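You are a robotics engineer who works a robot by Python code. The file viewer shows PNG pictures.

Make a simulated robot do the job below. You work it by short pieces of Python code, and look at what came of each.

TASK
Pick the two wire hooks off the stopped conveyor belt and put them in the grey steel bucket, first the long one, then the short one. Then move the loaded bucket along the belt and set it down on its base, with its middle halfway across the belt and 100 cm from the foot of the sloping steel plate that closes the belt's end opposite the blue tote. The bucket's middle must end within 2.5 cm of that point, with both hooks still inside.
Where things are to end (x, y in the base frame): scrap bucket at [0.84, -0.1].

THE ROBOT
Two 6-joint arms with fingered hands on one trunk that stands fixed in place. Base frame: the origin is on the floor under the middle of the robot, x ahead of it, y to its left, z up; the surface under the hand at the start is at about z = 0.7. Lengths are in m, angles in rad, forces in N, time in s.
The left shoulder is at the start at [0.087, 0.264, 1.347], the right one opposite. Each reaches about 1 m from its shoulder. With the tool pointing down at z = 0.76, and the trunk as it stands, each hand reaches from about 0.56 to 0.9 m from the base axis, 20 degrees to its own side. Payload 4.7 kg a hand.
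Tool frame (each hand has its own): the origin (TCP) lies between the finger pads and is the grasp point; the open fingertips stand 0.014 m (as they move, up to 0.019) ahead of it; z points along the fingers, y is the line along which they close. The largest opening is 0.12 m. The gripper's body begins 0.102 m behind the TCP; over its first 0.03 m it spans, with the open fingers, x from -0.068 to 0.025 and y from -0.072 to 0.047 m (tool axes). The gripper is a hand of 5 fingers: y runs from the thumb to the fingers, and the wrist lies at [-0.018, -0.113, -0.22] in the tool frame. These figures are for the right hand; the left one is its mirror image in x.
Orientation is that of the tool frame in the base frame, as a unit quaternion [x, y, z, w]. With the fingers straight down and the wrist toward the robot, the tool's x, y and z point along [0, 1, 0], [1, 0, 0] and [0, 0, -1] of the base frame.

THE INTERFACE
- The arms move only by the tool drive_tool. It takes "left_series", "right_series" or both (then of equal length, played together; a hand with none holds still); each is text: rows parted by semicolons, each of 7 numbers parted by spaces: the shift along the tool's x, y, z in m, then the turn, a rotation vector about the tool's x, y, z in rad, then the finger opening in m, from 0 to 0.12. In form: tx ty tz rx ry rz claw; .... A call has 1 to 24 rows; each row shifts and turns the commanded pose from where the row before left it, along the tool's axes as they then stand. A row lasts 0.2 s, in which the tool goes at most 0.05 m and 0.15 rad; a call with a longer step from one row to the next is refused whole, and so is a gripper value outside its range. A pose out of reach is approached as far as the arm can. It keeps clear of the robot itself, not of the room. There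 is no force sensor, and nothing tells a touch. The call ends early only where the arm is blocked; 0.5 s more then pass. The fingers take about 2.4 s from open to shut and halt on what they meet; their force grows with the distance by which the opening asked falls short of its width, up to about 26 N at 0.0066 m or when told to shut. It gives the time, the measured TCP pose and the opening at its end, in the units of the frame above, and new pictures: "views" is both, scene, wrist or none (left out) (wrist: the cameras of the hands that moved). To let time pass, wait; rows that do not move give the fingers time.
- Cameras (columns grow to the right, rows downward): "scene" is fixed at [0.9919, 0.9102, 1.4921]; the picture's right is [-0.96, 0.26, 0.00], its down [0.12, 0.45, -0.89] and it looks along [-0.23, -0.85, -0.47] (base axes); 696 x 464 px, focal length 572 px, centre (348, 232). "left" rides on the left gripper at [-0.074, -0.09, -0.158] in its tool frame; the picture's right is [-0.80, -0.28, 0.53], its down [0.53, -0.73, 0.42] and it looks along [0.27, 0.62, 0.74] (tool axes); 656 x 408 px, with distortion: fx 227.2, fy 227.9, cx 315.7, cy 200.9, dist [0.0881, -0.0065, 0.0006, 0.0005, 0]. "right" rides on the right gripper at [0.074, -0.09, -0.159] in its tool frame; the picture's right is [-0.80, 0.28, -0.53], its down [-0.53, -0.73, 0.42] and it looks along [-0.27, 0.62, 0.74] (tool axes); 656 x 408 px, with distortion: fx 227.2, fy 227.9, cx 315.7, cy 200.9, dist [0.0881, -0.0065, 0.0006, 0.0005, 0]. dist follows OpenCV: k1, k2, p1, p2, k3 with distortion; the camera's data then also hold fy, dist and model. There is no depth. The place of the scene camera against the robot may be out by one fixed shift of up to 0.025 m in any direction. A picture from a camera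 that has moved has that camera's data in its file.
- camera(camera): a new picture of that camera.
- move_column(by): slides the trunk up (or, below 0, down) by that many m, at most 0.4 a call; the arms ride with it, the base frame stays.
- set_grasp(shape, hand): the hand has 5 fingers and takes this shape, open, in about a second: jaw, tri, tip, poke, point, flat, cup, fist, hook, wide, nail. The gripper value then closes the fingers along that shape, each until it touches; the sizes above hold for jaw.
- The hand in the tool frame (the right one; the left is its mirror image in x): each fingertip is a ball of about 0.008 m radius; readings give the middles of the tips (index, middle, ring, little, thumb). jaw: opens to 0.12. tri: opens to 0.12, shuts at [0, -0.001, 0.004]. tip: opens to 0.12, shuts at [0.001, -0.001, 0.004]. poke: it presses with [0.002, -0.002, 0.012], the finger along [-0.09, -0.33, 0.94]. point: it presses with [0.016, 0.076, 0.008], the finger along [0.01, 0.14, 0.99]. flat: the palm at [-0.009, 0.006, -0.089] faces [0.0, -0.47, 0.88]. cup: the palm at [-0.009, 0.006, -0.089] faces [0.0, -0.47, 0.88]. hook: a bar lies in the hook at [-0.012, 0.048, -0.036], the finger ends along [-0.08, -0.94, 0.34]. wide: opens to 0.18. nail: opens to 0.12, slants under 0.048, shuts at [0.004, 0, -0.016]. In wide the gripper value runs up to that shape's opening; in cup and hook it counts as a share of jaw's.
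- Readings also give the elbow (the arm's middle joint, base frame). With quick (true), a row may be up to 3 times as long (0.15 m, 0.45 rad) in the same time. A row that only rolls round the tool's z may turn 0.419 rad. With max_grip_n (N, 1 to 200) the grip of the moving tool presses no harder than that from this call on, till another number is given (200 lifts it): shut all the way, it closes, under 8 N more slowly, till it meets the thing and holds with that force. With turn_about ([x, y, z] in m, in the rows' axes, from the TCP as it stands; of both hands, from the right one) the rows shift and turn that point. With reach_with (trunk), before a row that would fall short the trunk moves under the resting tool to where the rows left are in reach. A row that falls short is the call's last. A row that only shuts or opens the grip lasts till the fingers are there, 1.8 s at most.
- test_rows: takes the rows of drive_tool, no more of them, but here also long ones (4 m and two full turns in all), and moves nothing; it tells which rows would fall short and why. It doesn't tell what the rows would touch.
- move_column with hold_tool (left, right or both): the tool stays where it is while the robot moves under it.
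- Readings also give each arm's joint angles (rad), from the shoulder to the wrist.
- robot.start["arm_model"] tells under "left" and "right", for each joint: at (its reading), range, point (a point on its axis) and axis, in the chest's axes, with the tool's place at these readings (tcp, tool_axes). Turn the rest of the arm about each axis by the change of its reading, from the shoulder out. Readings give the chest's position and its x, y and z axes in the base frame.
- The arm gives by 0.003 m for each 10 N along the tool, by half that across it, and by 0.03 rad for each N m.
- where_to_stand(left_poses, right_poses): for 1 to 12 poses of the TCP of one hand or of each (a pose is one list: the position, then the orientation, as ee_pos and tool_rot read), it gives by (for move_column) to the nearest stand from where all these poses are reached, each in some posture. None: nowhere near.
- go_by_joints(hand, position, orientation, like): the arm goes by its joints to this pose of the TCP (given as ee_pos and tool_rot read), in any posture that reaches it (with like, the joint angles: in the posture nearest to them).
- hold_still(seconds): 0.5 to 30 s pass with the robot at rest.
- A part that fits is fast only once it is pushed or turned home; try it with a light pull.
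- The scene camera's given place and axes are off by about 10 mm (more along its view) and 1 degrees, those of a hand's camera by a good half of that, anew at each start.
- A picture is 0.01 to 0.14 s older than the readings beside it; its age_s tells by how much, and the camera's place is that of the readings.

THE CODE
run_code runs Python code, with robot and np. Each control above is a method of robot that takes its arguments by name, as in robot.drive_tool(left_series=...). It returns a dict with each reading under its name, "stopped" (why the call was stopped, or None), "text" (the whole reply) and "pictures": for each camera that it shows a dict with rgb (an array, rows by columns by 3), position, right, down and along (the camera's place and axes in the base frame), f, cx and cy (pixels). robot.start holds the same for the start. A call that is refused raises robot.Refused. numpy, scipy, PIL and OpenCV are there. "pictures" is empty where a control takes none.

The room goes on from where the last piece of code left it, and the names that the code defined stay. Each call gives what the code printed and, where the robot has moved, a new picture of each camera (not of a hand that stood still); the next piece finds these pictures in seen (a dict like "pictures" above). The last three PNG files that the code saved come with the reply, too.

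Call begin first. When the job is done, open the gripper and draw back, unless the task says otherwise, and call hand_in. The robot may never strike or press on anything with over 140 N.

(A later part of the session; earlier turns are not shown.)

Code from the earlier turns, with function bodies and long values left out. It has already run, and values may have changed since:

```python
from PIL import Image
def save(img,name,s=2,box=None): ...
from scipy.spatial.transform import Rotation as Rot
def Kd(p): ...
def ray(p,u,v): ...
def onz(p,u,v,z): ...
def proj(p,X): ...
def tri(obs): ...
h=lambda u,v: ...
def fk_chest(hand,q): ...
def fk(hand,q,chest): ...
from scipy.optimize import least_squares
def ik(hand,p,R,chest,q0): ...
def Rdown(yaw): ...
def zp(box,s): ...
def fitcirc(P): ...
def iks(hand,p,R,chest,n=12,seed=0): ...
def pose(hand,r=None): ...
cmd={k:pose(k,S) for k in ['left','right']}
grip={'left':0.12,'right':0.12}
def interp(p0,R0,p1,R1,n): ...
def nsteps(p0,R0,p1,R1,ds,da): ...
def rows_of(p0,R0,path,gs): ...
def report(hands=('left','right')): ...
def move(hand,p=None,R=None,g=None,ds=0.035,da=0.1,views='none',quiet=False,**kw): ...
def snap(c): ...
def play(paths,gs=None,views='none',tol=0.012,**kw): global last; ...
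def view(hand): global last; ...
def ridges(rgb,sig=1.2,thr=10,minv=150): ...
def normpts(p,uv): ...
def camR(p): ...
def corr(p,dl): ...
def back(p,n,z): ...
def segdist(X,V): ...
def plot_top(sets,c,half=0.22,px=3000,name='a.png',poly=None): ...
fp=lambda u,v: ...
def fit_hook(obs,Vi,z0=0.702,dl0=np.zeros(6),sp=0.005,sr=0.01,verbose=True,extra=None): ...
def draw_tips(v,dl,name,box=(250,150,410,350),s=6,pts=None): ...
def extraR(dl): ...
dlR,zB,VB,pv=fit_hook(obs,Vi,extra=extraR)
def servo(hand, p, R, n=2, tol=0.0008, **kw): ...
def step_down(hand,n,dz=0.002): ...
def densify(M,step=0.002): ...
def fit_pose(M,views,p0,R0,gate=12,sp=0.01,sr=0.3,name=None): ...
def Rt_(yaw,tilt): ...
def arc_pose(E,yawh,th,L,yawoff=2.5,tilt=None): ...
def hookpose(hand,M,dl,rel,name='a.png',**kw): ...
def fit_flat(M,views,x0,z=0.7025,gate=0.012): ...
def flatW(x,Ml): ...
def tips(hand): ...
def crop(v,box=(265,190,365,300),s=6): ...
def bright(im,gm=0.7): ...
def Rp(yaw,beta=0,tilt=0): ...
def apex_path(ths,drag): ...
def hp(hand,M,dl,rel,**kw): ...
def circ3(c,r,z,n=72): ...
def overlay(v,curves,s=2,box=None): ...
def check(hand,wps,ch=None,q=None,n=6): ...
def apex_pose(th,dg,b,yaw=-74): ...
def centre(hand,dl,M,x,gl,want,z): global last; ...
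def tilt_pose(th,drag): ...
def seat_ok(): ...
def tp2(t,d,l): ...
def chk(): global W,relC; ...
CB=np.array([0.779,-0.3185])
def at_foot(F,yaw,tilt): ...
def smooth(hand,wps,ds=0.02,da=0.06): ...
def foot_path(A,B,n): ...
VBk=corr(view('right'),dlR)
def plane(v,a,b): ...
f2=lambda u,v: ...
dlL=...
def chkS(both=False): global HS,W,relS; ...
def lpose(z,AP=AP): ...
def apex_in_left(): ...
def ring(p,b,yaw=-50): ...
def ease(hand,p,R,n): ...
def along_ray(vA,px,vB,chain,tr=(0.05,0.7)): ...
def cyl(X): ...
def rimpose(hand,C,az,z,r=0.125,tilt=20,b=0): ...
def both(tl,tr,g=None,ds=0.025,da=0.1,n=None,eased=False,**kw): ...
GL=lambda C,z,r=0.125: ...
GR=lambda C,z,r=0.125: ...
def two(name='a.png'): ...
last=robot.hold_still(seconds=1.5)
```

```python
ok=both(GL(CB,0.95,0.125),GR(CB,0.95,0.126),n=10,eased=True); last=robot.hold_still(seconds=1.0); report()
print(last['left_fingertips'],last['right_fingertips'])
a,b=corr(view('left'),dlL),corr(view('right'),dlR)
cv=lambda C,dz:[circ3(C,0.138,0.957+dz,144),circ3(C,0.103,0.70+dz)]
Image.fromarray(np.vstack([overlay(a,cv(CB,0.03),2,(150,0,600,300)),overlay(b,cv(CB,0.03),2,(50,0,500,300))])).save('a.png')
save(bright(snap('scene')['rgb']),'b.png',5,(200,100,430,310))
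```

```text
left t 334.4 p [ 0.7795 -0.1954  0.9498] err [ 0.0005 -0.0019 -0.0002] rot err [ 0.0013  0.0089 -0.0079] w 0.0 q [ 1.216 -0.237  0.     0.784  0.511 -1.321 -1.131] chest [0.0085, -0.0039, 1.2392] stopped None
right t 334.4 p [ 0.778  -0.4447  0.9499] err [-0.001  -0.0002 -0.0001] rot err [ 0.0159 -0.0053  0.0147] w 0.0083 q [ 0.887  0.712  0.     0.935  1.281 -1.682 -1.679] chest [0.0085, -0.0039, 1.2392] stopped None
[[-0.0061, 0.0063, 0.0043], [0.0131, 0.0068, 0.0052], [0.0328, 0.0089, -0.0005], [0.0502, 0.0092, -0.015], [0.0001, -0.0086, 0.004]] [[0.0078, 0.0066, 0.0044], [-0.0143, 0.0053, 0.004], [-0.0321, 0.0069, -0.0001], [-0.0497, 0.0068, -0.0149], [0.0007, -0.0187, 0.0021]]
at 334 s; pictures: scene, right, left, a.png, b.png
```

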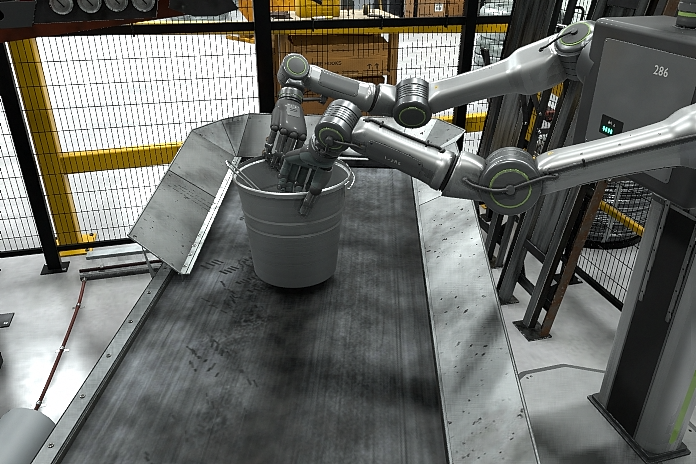

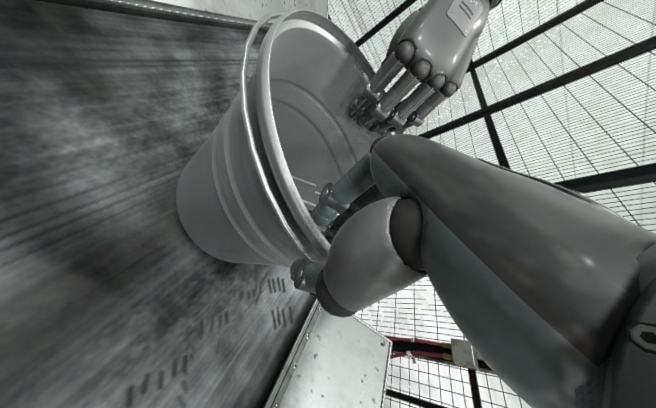

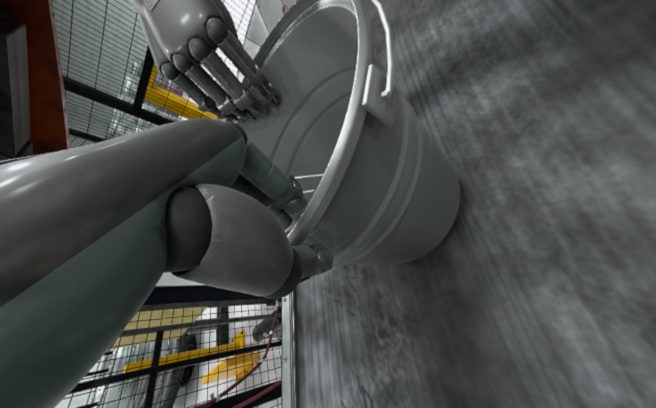

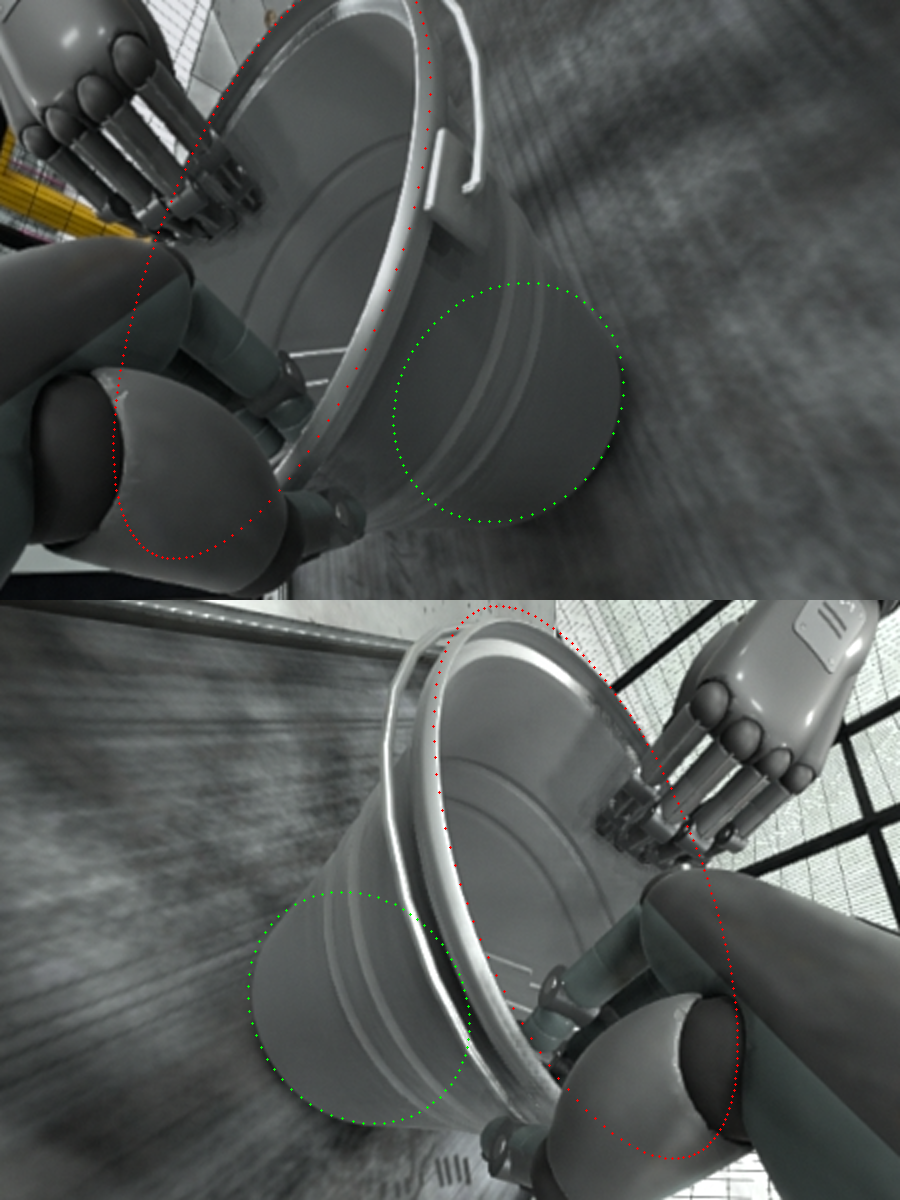

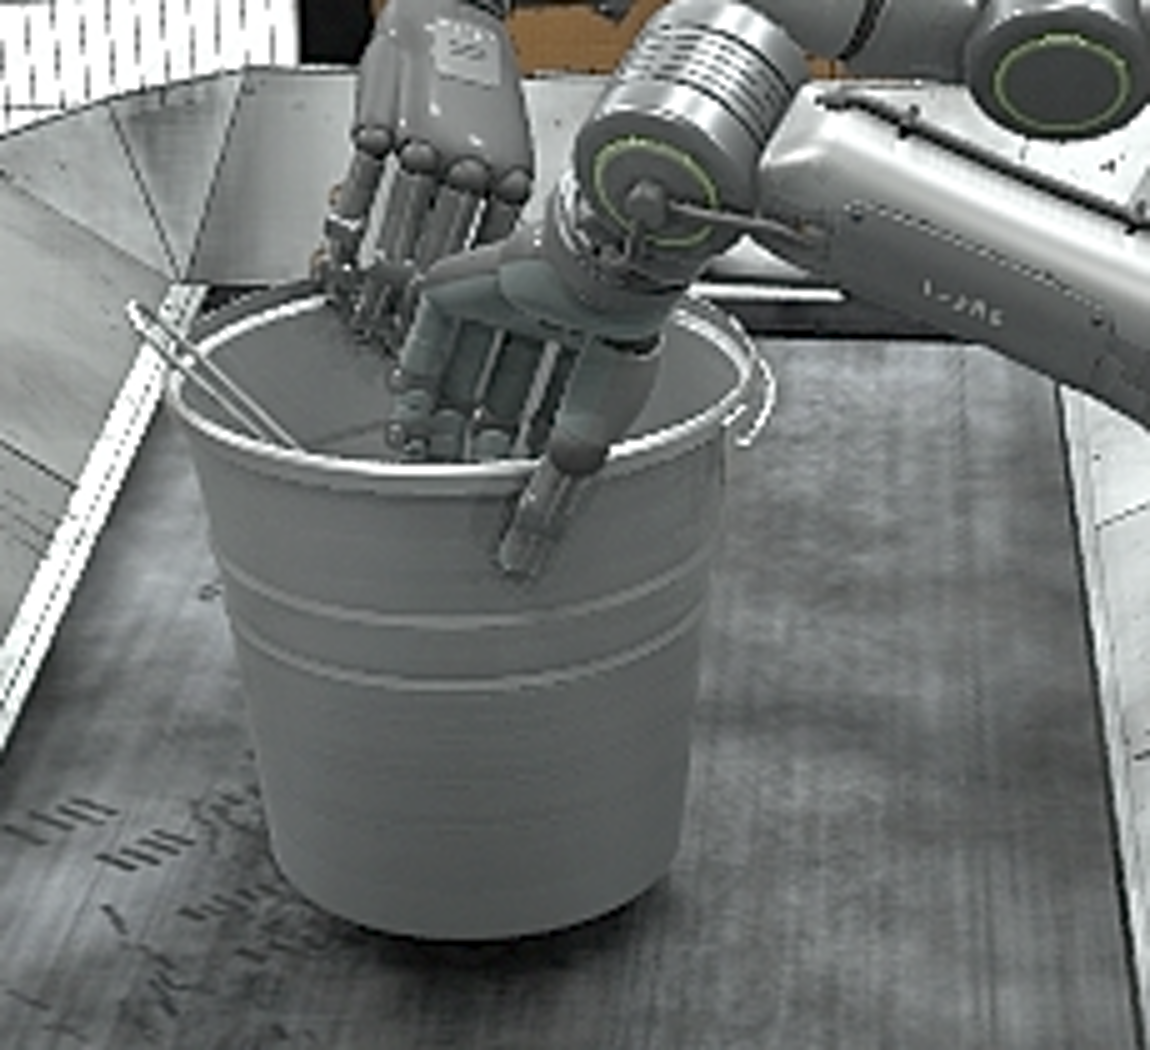

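```python
T=np.array([0.841,-0.104])
ok=both(GL(T,0.952,0.125),GR(T,0.952,0.126),n=24,eased=True); last=robot.hold_still(seconds=1.0); report()
if ok:
    ok=both(GL(T,0.918,0.125),GR(T,0.918,0.126),n=14,eased=True); last=robot.hold_still(seconds=1.0); report()
a,b=corr(view('left'),dlL),corr(view('right'),dlR)
Image.fromarray(np.vstack([overlay(a,cv(T,0.0),2,(150,0,600,300)),overlay(b,cv(T,0.0),2,(50,0,500,300))])).save('a.png')
```

```text
left t 340.6 p [0.8411 0.0198 0.9501] err [ 0.0001 -0.0012 -0.0019] rot err [-0.001   0.001  -0.0062] w 0.0 q [ 1.122  0.077  0.     0.894  0.752 -1.478 -1.316] chest [0.0089, -0.0017, 1.238] stopped None
right t 340.6 p [ 0.8429 -0.2301  0.9537] err [ 0.0019 -0.0001  0.0017] rot err [ 0.0094 -0.0053  0.0177] w 0.0083 q [ 1.033  0.387  0.     0.925  1.011 -1.592 -1.496] chest [0.0089, -0.0017, 1.238] stopped None
left t 344.7 p [0.8417 0.0218 0.9207] err [0.0007 0.0008 0.0027] rot err [ 0.0009 -0.001  -0.0059] w 0.0 q [ 1.098  0.066  0.     0.848  0.745 -1.426 -1.363] chest [0.0067, -0.0012, 1.2388] stopped None
right t 344.7 p [ 0.8413 -0.2287  0.9255] err [0.0003 0.0013 0.0075] rot err [ 0.011  -0.0155  0.02  ] w 0.0074 q [ 1.004  0.37   0.     0.901  1.    -1.543 -1.541] chest [0.0067, -0.0012, 1.2388] stopped None
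at 345 s; pictures: scene, right, left, a.png
```

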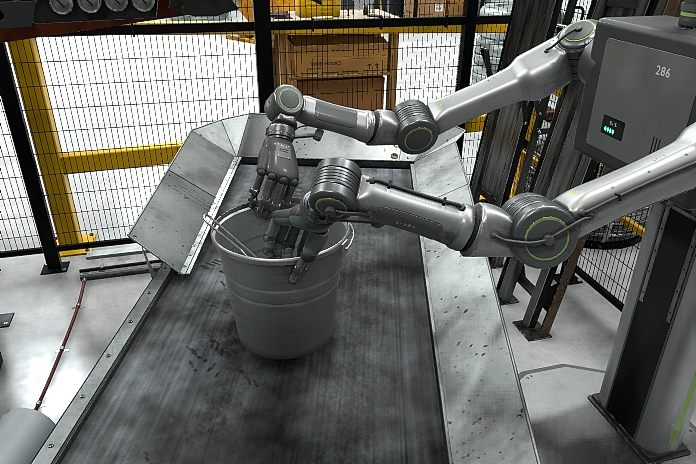

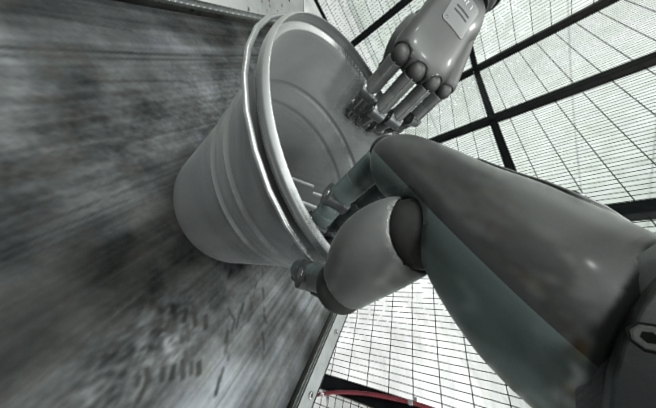

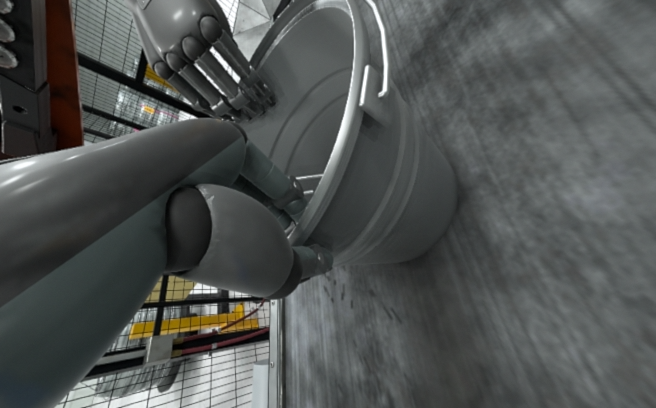

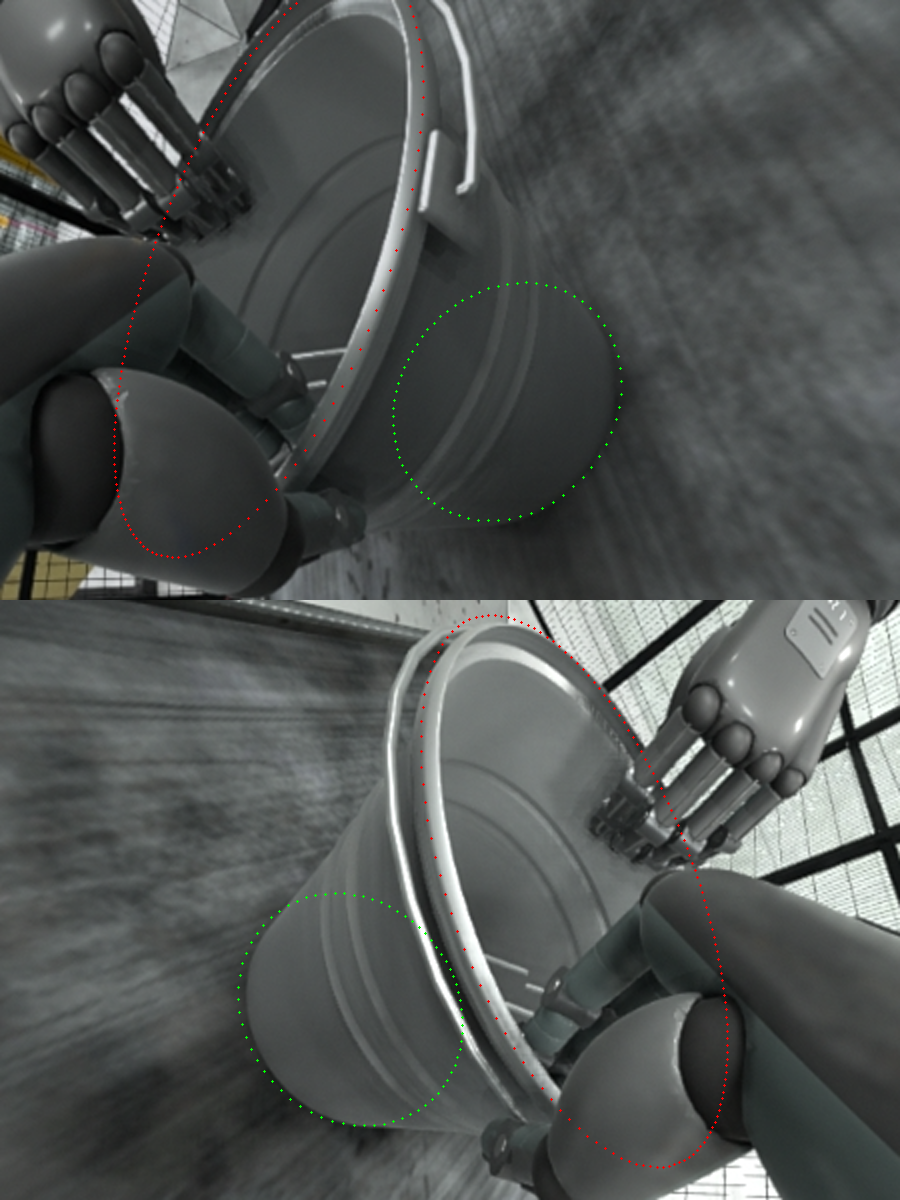

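```python
ok=both(GL(T,0.919,0.125),GR(T,0.922,0.126),n=1)
ok=both(GL(T,0.919,0.125),GR(T,0.922,0.126),g=0.075,n=1); last=robot.hold_still(seconds=1.2); report()
if min(last['left_width'],last['right_width'])>0.065:
    ok=both(GL(T,0.92,0.128),GR(T,0.923,0.131),n=1)
    ok=both(GL(T,1.04,0.128),GR(T,1.04,0.131),ds=0.012); last=robot.hold_still(seconds=0.7); report()
a,b=corr(view('left'),dlL),corr(view('right'),dlR)
Image.fromarray(np.vstack([overlay(a,cv(T,0.0),3,(220,40,520,300)),overlay(b,cv(T,0.0),3,(110,40,410,300))])).save('a.png')
```

```text
left t 349.8 p [0.8395 0.02   0.9182] err [-0.0015 -0.001  -0.0008] rot err [-0.0043  0.0049  0.0013] w 0.0752 q [ 1.093  0.065  0.     0.855  0.742 -1.424 -1.351] chest [0.0075, -0.0007, 1.2389] stopped None
right t 349.8 p [ 0.842  -0.2315  0.9242] err [ 0.001  -0.0015  0.0022] rot err [ 0.0026 -0.0033 -0.0036] w 0.0741 q [ 1.     0.37   0.     0.911  0.984 -1.545 -1.513] chest [0.0075, -0.0007, 1.2389] stopped None
left t 353.8 p [0.8404 0.0257 1.0394] err [-0.0006  0.0017 -0.0006] rot err [-0.0043  0.0049  0.0013] w 0.0752 q [ 1.22   0.12   0.     0.941  0.794 -1.585 -1.215] chest [0.0076, -0.0007, 1.2389] stopped None
right t 353.8 p [ 0.8399 -0.2368  1.0411] err [-0.0011 -0.0018  0.0011] rot err [ 0.0026 -0.0033 -0.0036] w 0.0741 q [ 1.122  0.435  0.     0.983  1.035 -1.688 -1.375] chest [0.0076, -0.0007, 1.2389] stopped None
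at 354 s; pictures: scene, right, left, a.png
```

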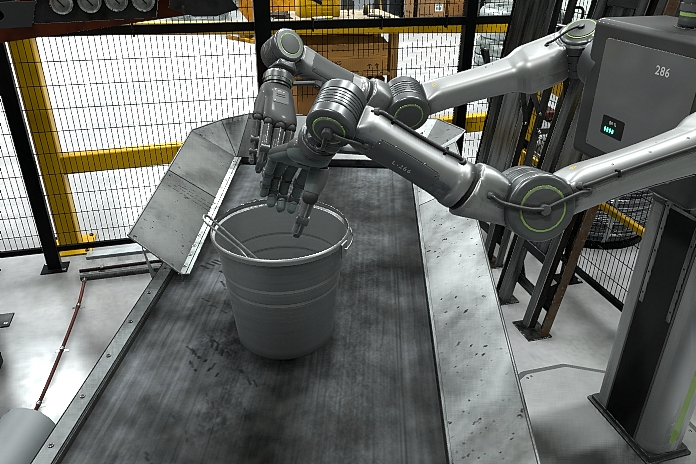

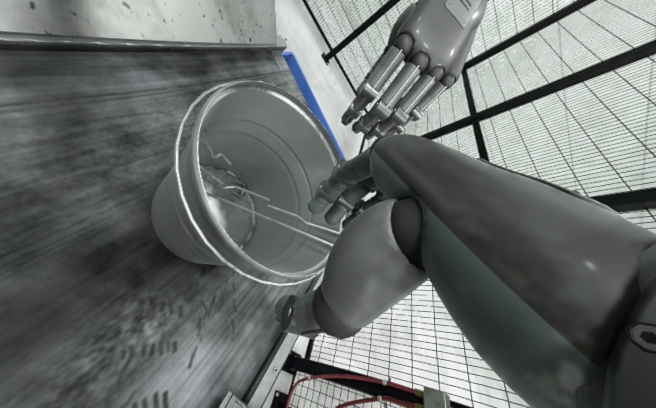

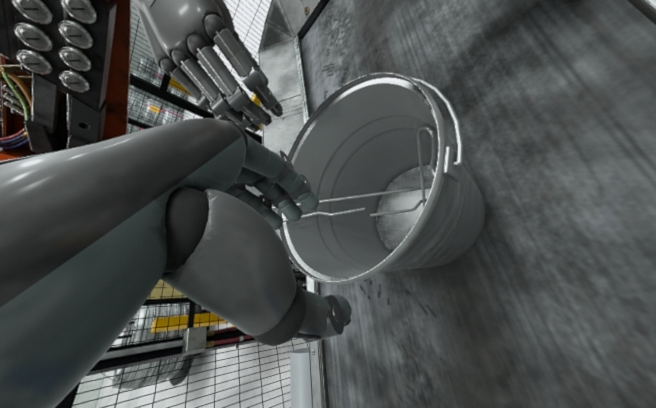

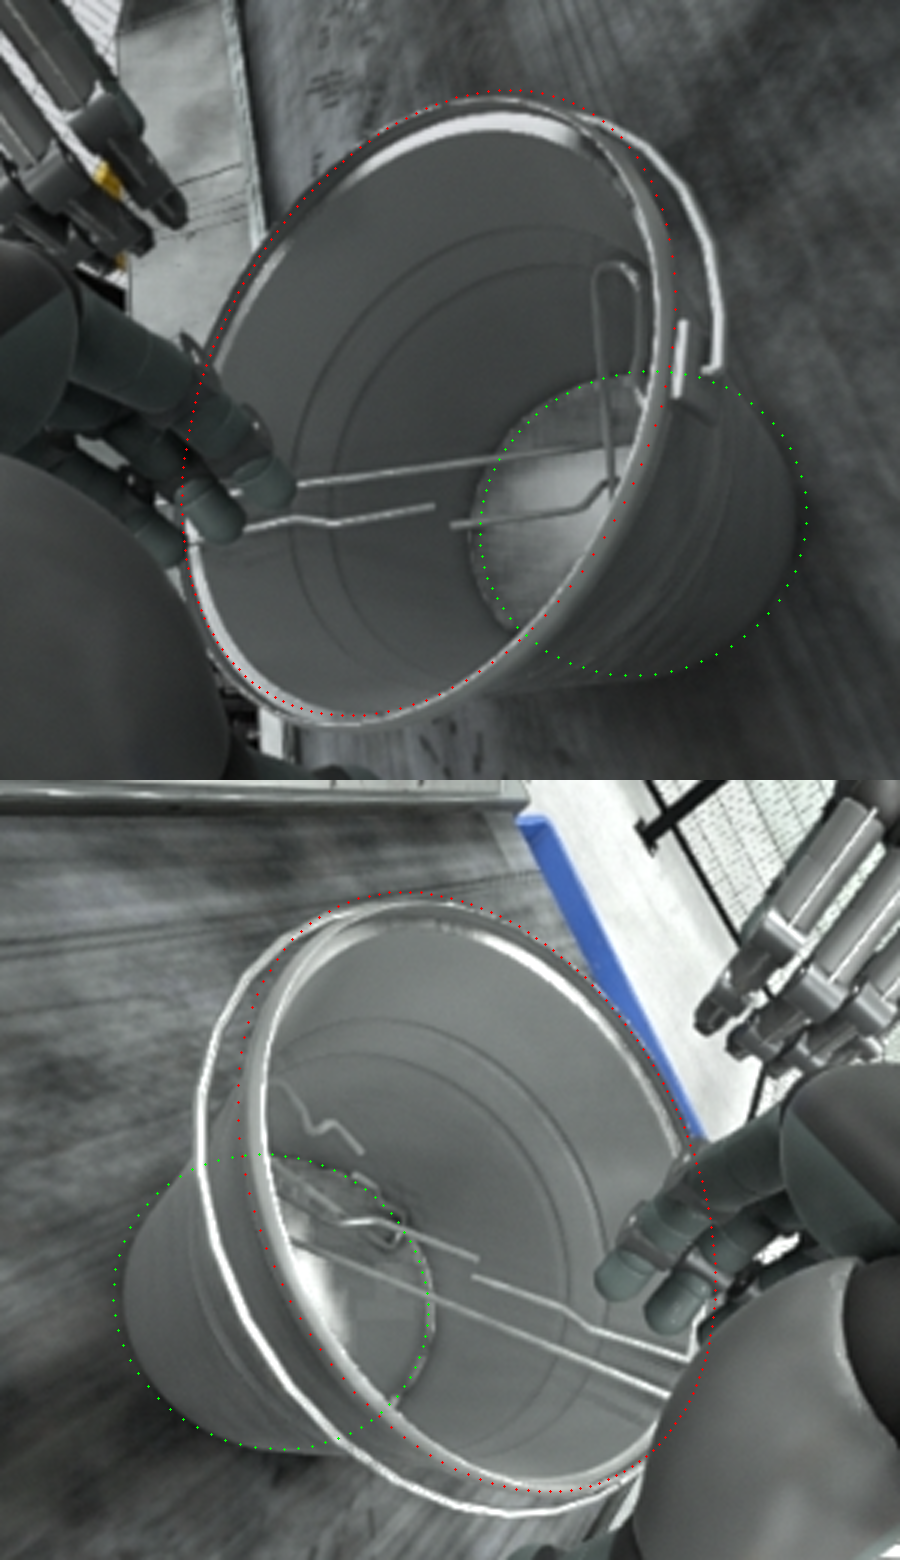

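```python
tl=(np.array([0.70,0.20,1.10]),Rp(-45,20)); tr=(np.array([0.72,-0.36,1.10]),Rp(45,20))
check('left',[tl]); check('right',[tr])
ok=both(tl,tr,g=0.12,ds=0.03); last=robot.hold_still(seconds=2.0); report()
a,b=corr(view('left'),dlL),corr(view('right'),dlR)
def fit_bucket(v,C0):
    # match the rim circle to the bright top edge of the rim
    uv=ridges(v['rgb'],thr=5,minv=120); X,t=back(v,normpts(v,uv),0.959); X=X[t>0][:,:2]; C=np.array(C0,float)
    for g in [0.008,0.004]:
        Y=X[np.abs(np.linalg.norm(X-C,axis=1)-0.134)<g]
        s=least_squares(lambda x:(np.linalg.norm(Y-x[:2],axis=1)-x[2])/0.001,[*C,0.134],loss='soft_l1').x; C=s[:2]
    return s,len(Y)
print('start check',fit_bucket(VBk,CB),CB)
fa,fb=fit_bucket(a,T+[0.003,0.003]),fit_bucket(b,T+[0.003,0.003]); print(fa,fb)
Cf=(fa[0][:2]+fb[0][:2])/2; print('final',Cf,'off given point',np.linalg.norm(Cf-[0.84,-0.1]))
Image.fromarray(overlay(a,cv(Cf,0.0),2)).save('a.png'); Image.fromarray(overlay(b,cv(Cf,0.0),2)).save('b.png')
```

```text
[0.7 0.2 1.1] [ 0.78  0.52  0.    1.88  1.02 -1.55 -0.1 ] err 0.0000 dq 0.20 elbow [0.4  0.44 1.01]
[ 0.72 -0.36  1.1 ] [ 0.71  0.86  0.    1.62  1.39 -1.35 -0.37] err 0.0000 dq 0.18 elbow [ 0.35 -0.55  1.07]
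left t 358.6 p [0.6998 0.1987 1.1019] err [-0.0002 -0.0013  0.0019] rot err [-0.0077  0.0046  0.0012] w 0.1189 q [ 0.778  0.536  0.     1.895  1.042 -1.545 -0.084] chest [0.005, -0.0008, 1.2395] stopped None
right t 358.6 p [ 0.7199 -0.3606  1.1011] err [-0.0001 -0.0006  0.0011] rot err [ 0.0018  0.0006 -0.0025] w 0.1135 q [ 0.712  0.867  0.     1.648  1.391 -1.354 -0.346] chest [0.005, -0.0008, 1.2395] stopped None
start check (array([ 0.776 , -0.3183,  0.1315]), 459) [ 0.779  -0.3185]
(array([ 0.8416, -0.0971,  0.1334]), 199) (array([ 0.8425, -0.1043,  0.1356]), 240)
final [ 0.842  -0.1007] off given point 0.0021660492966231316
at 360 s; pictures: scene, right, left, a.png, b.png
```

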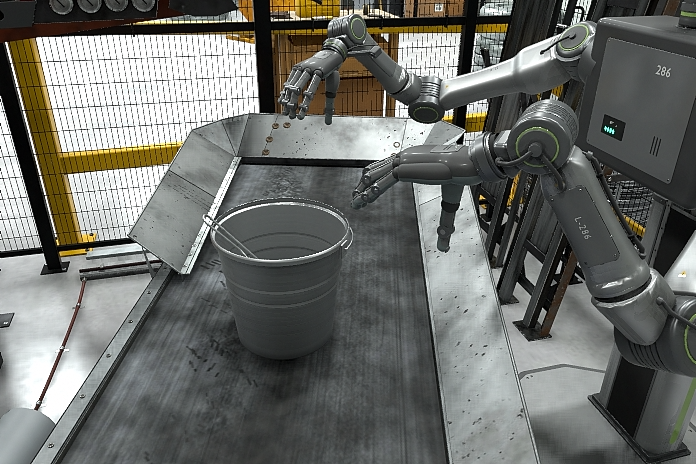

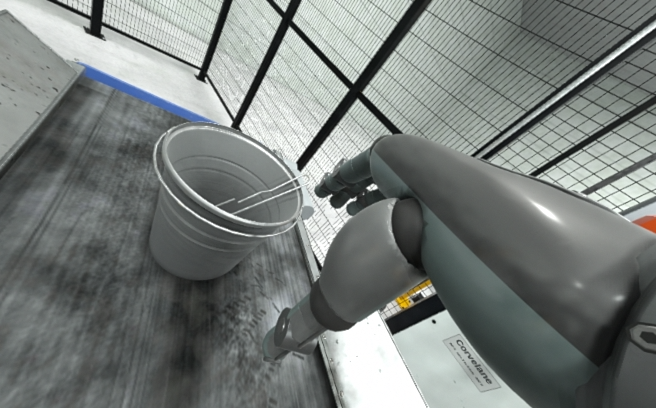

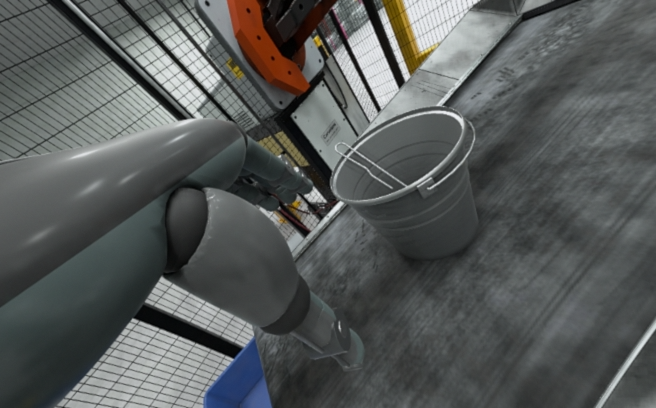

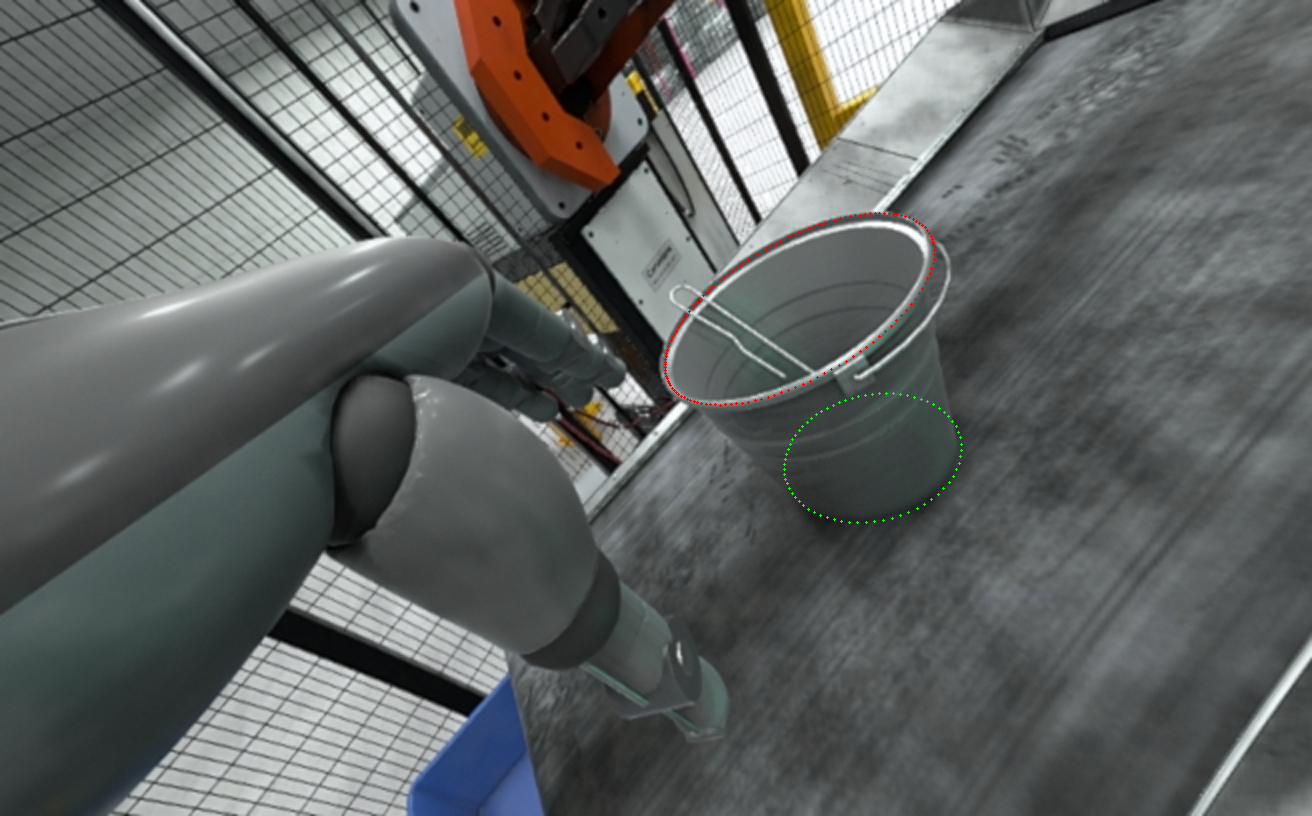

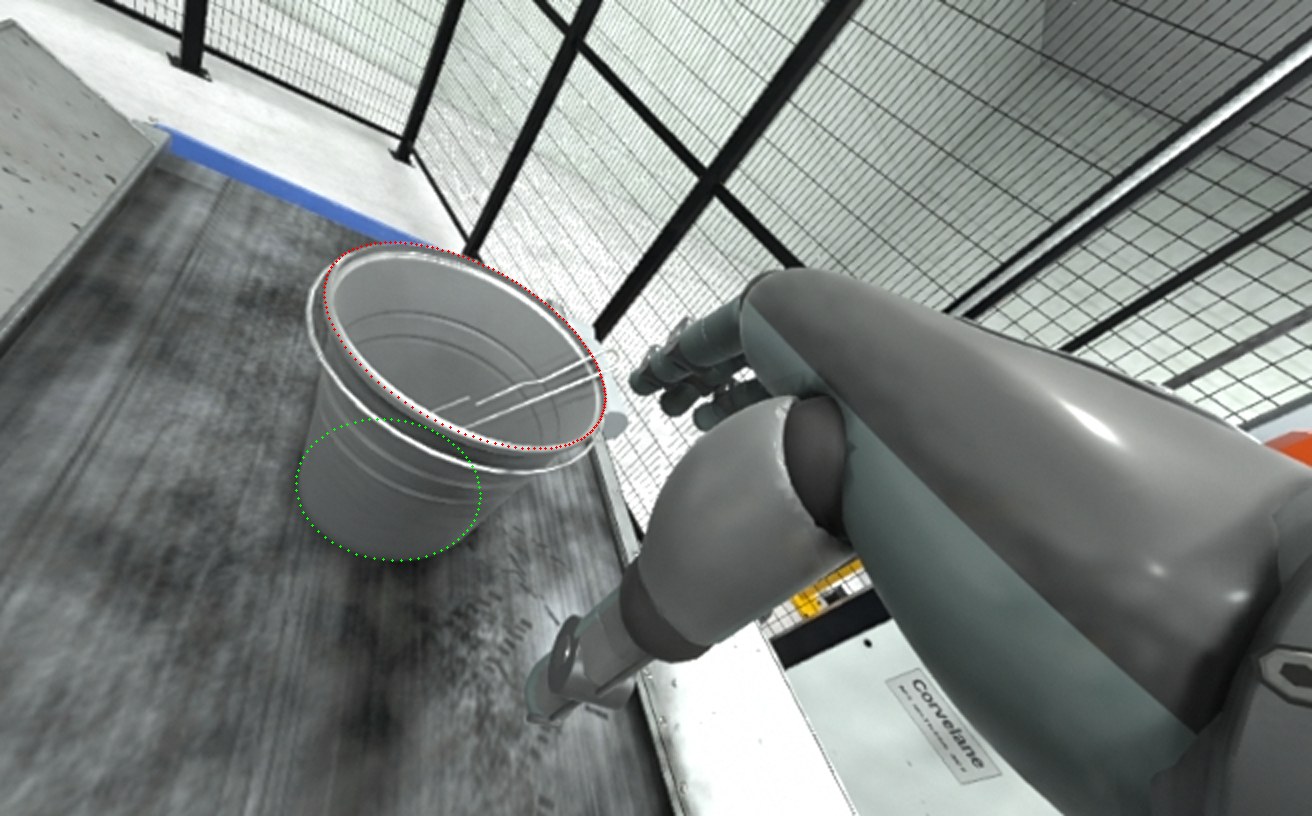

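Request:
hand_in()

```text
Handed in.
```

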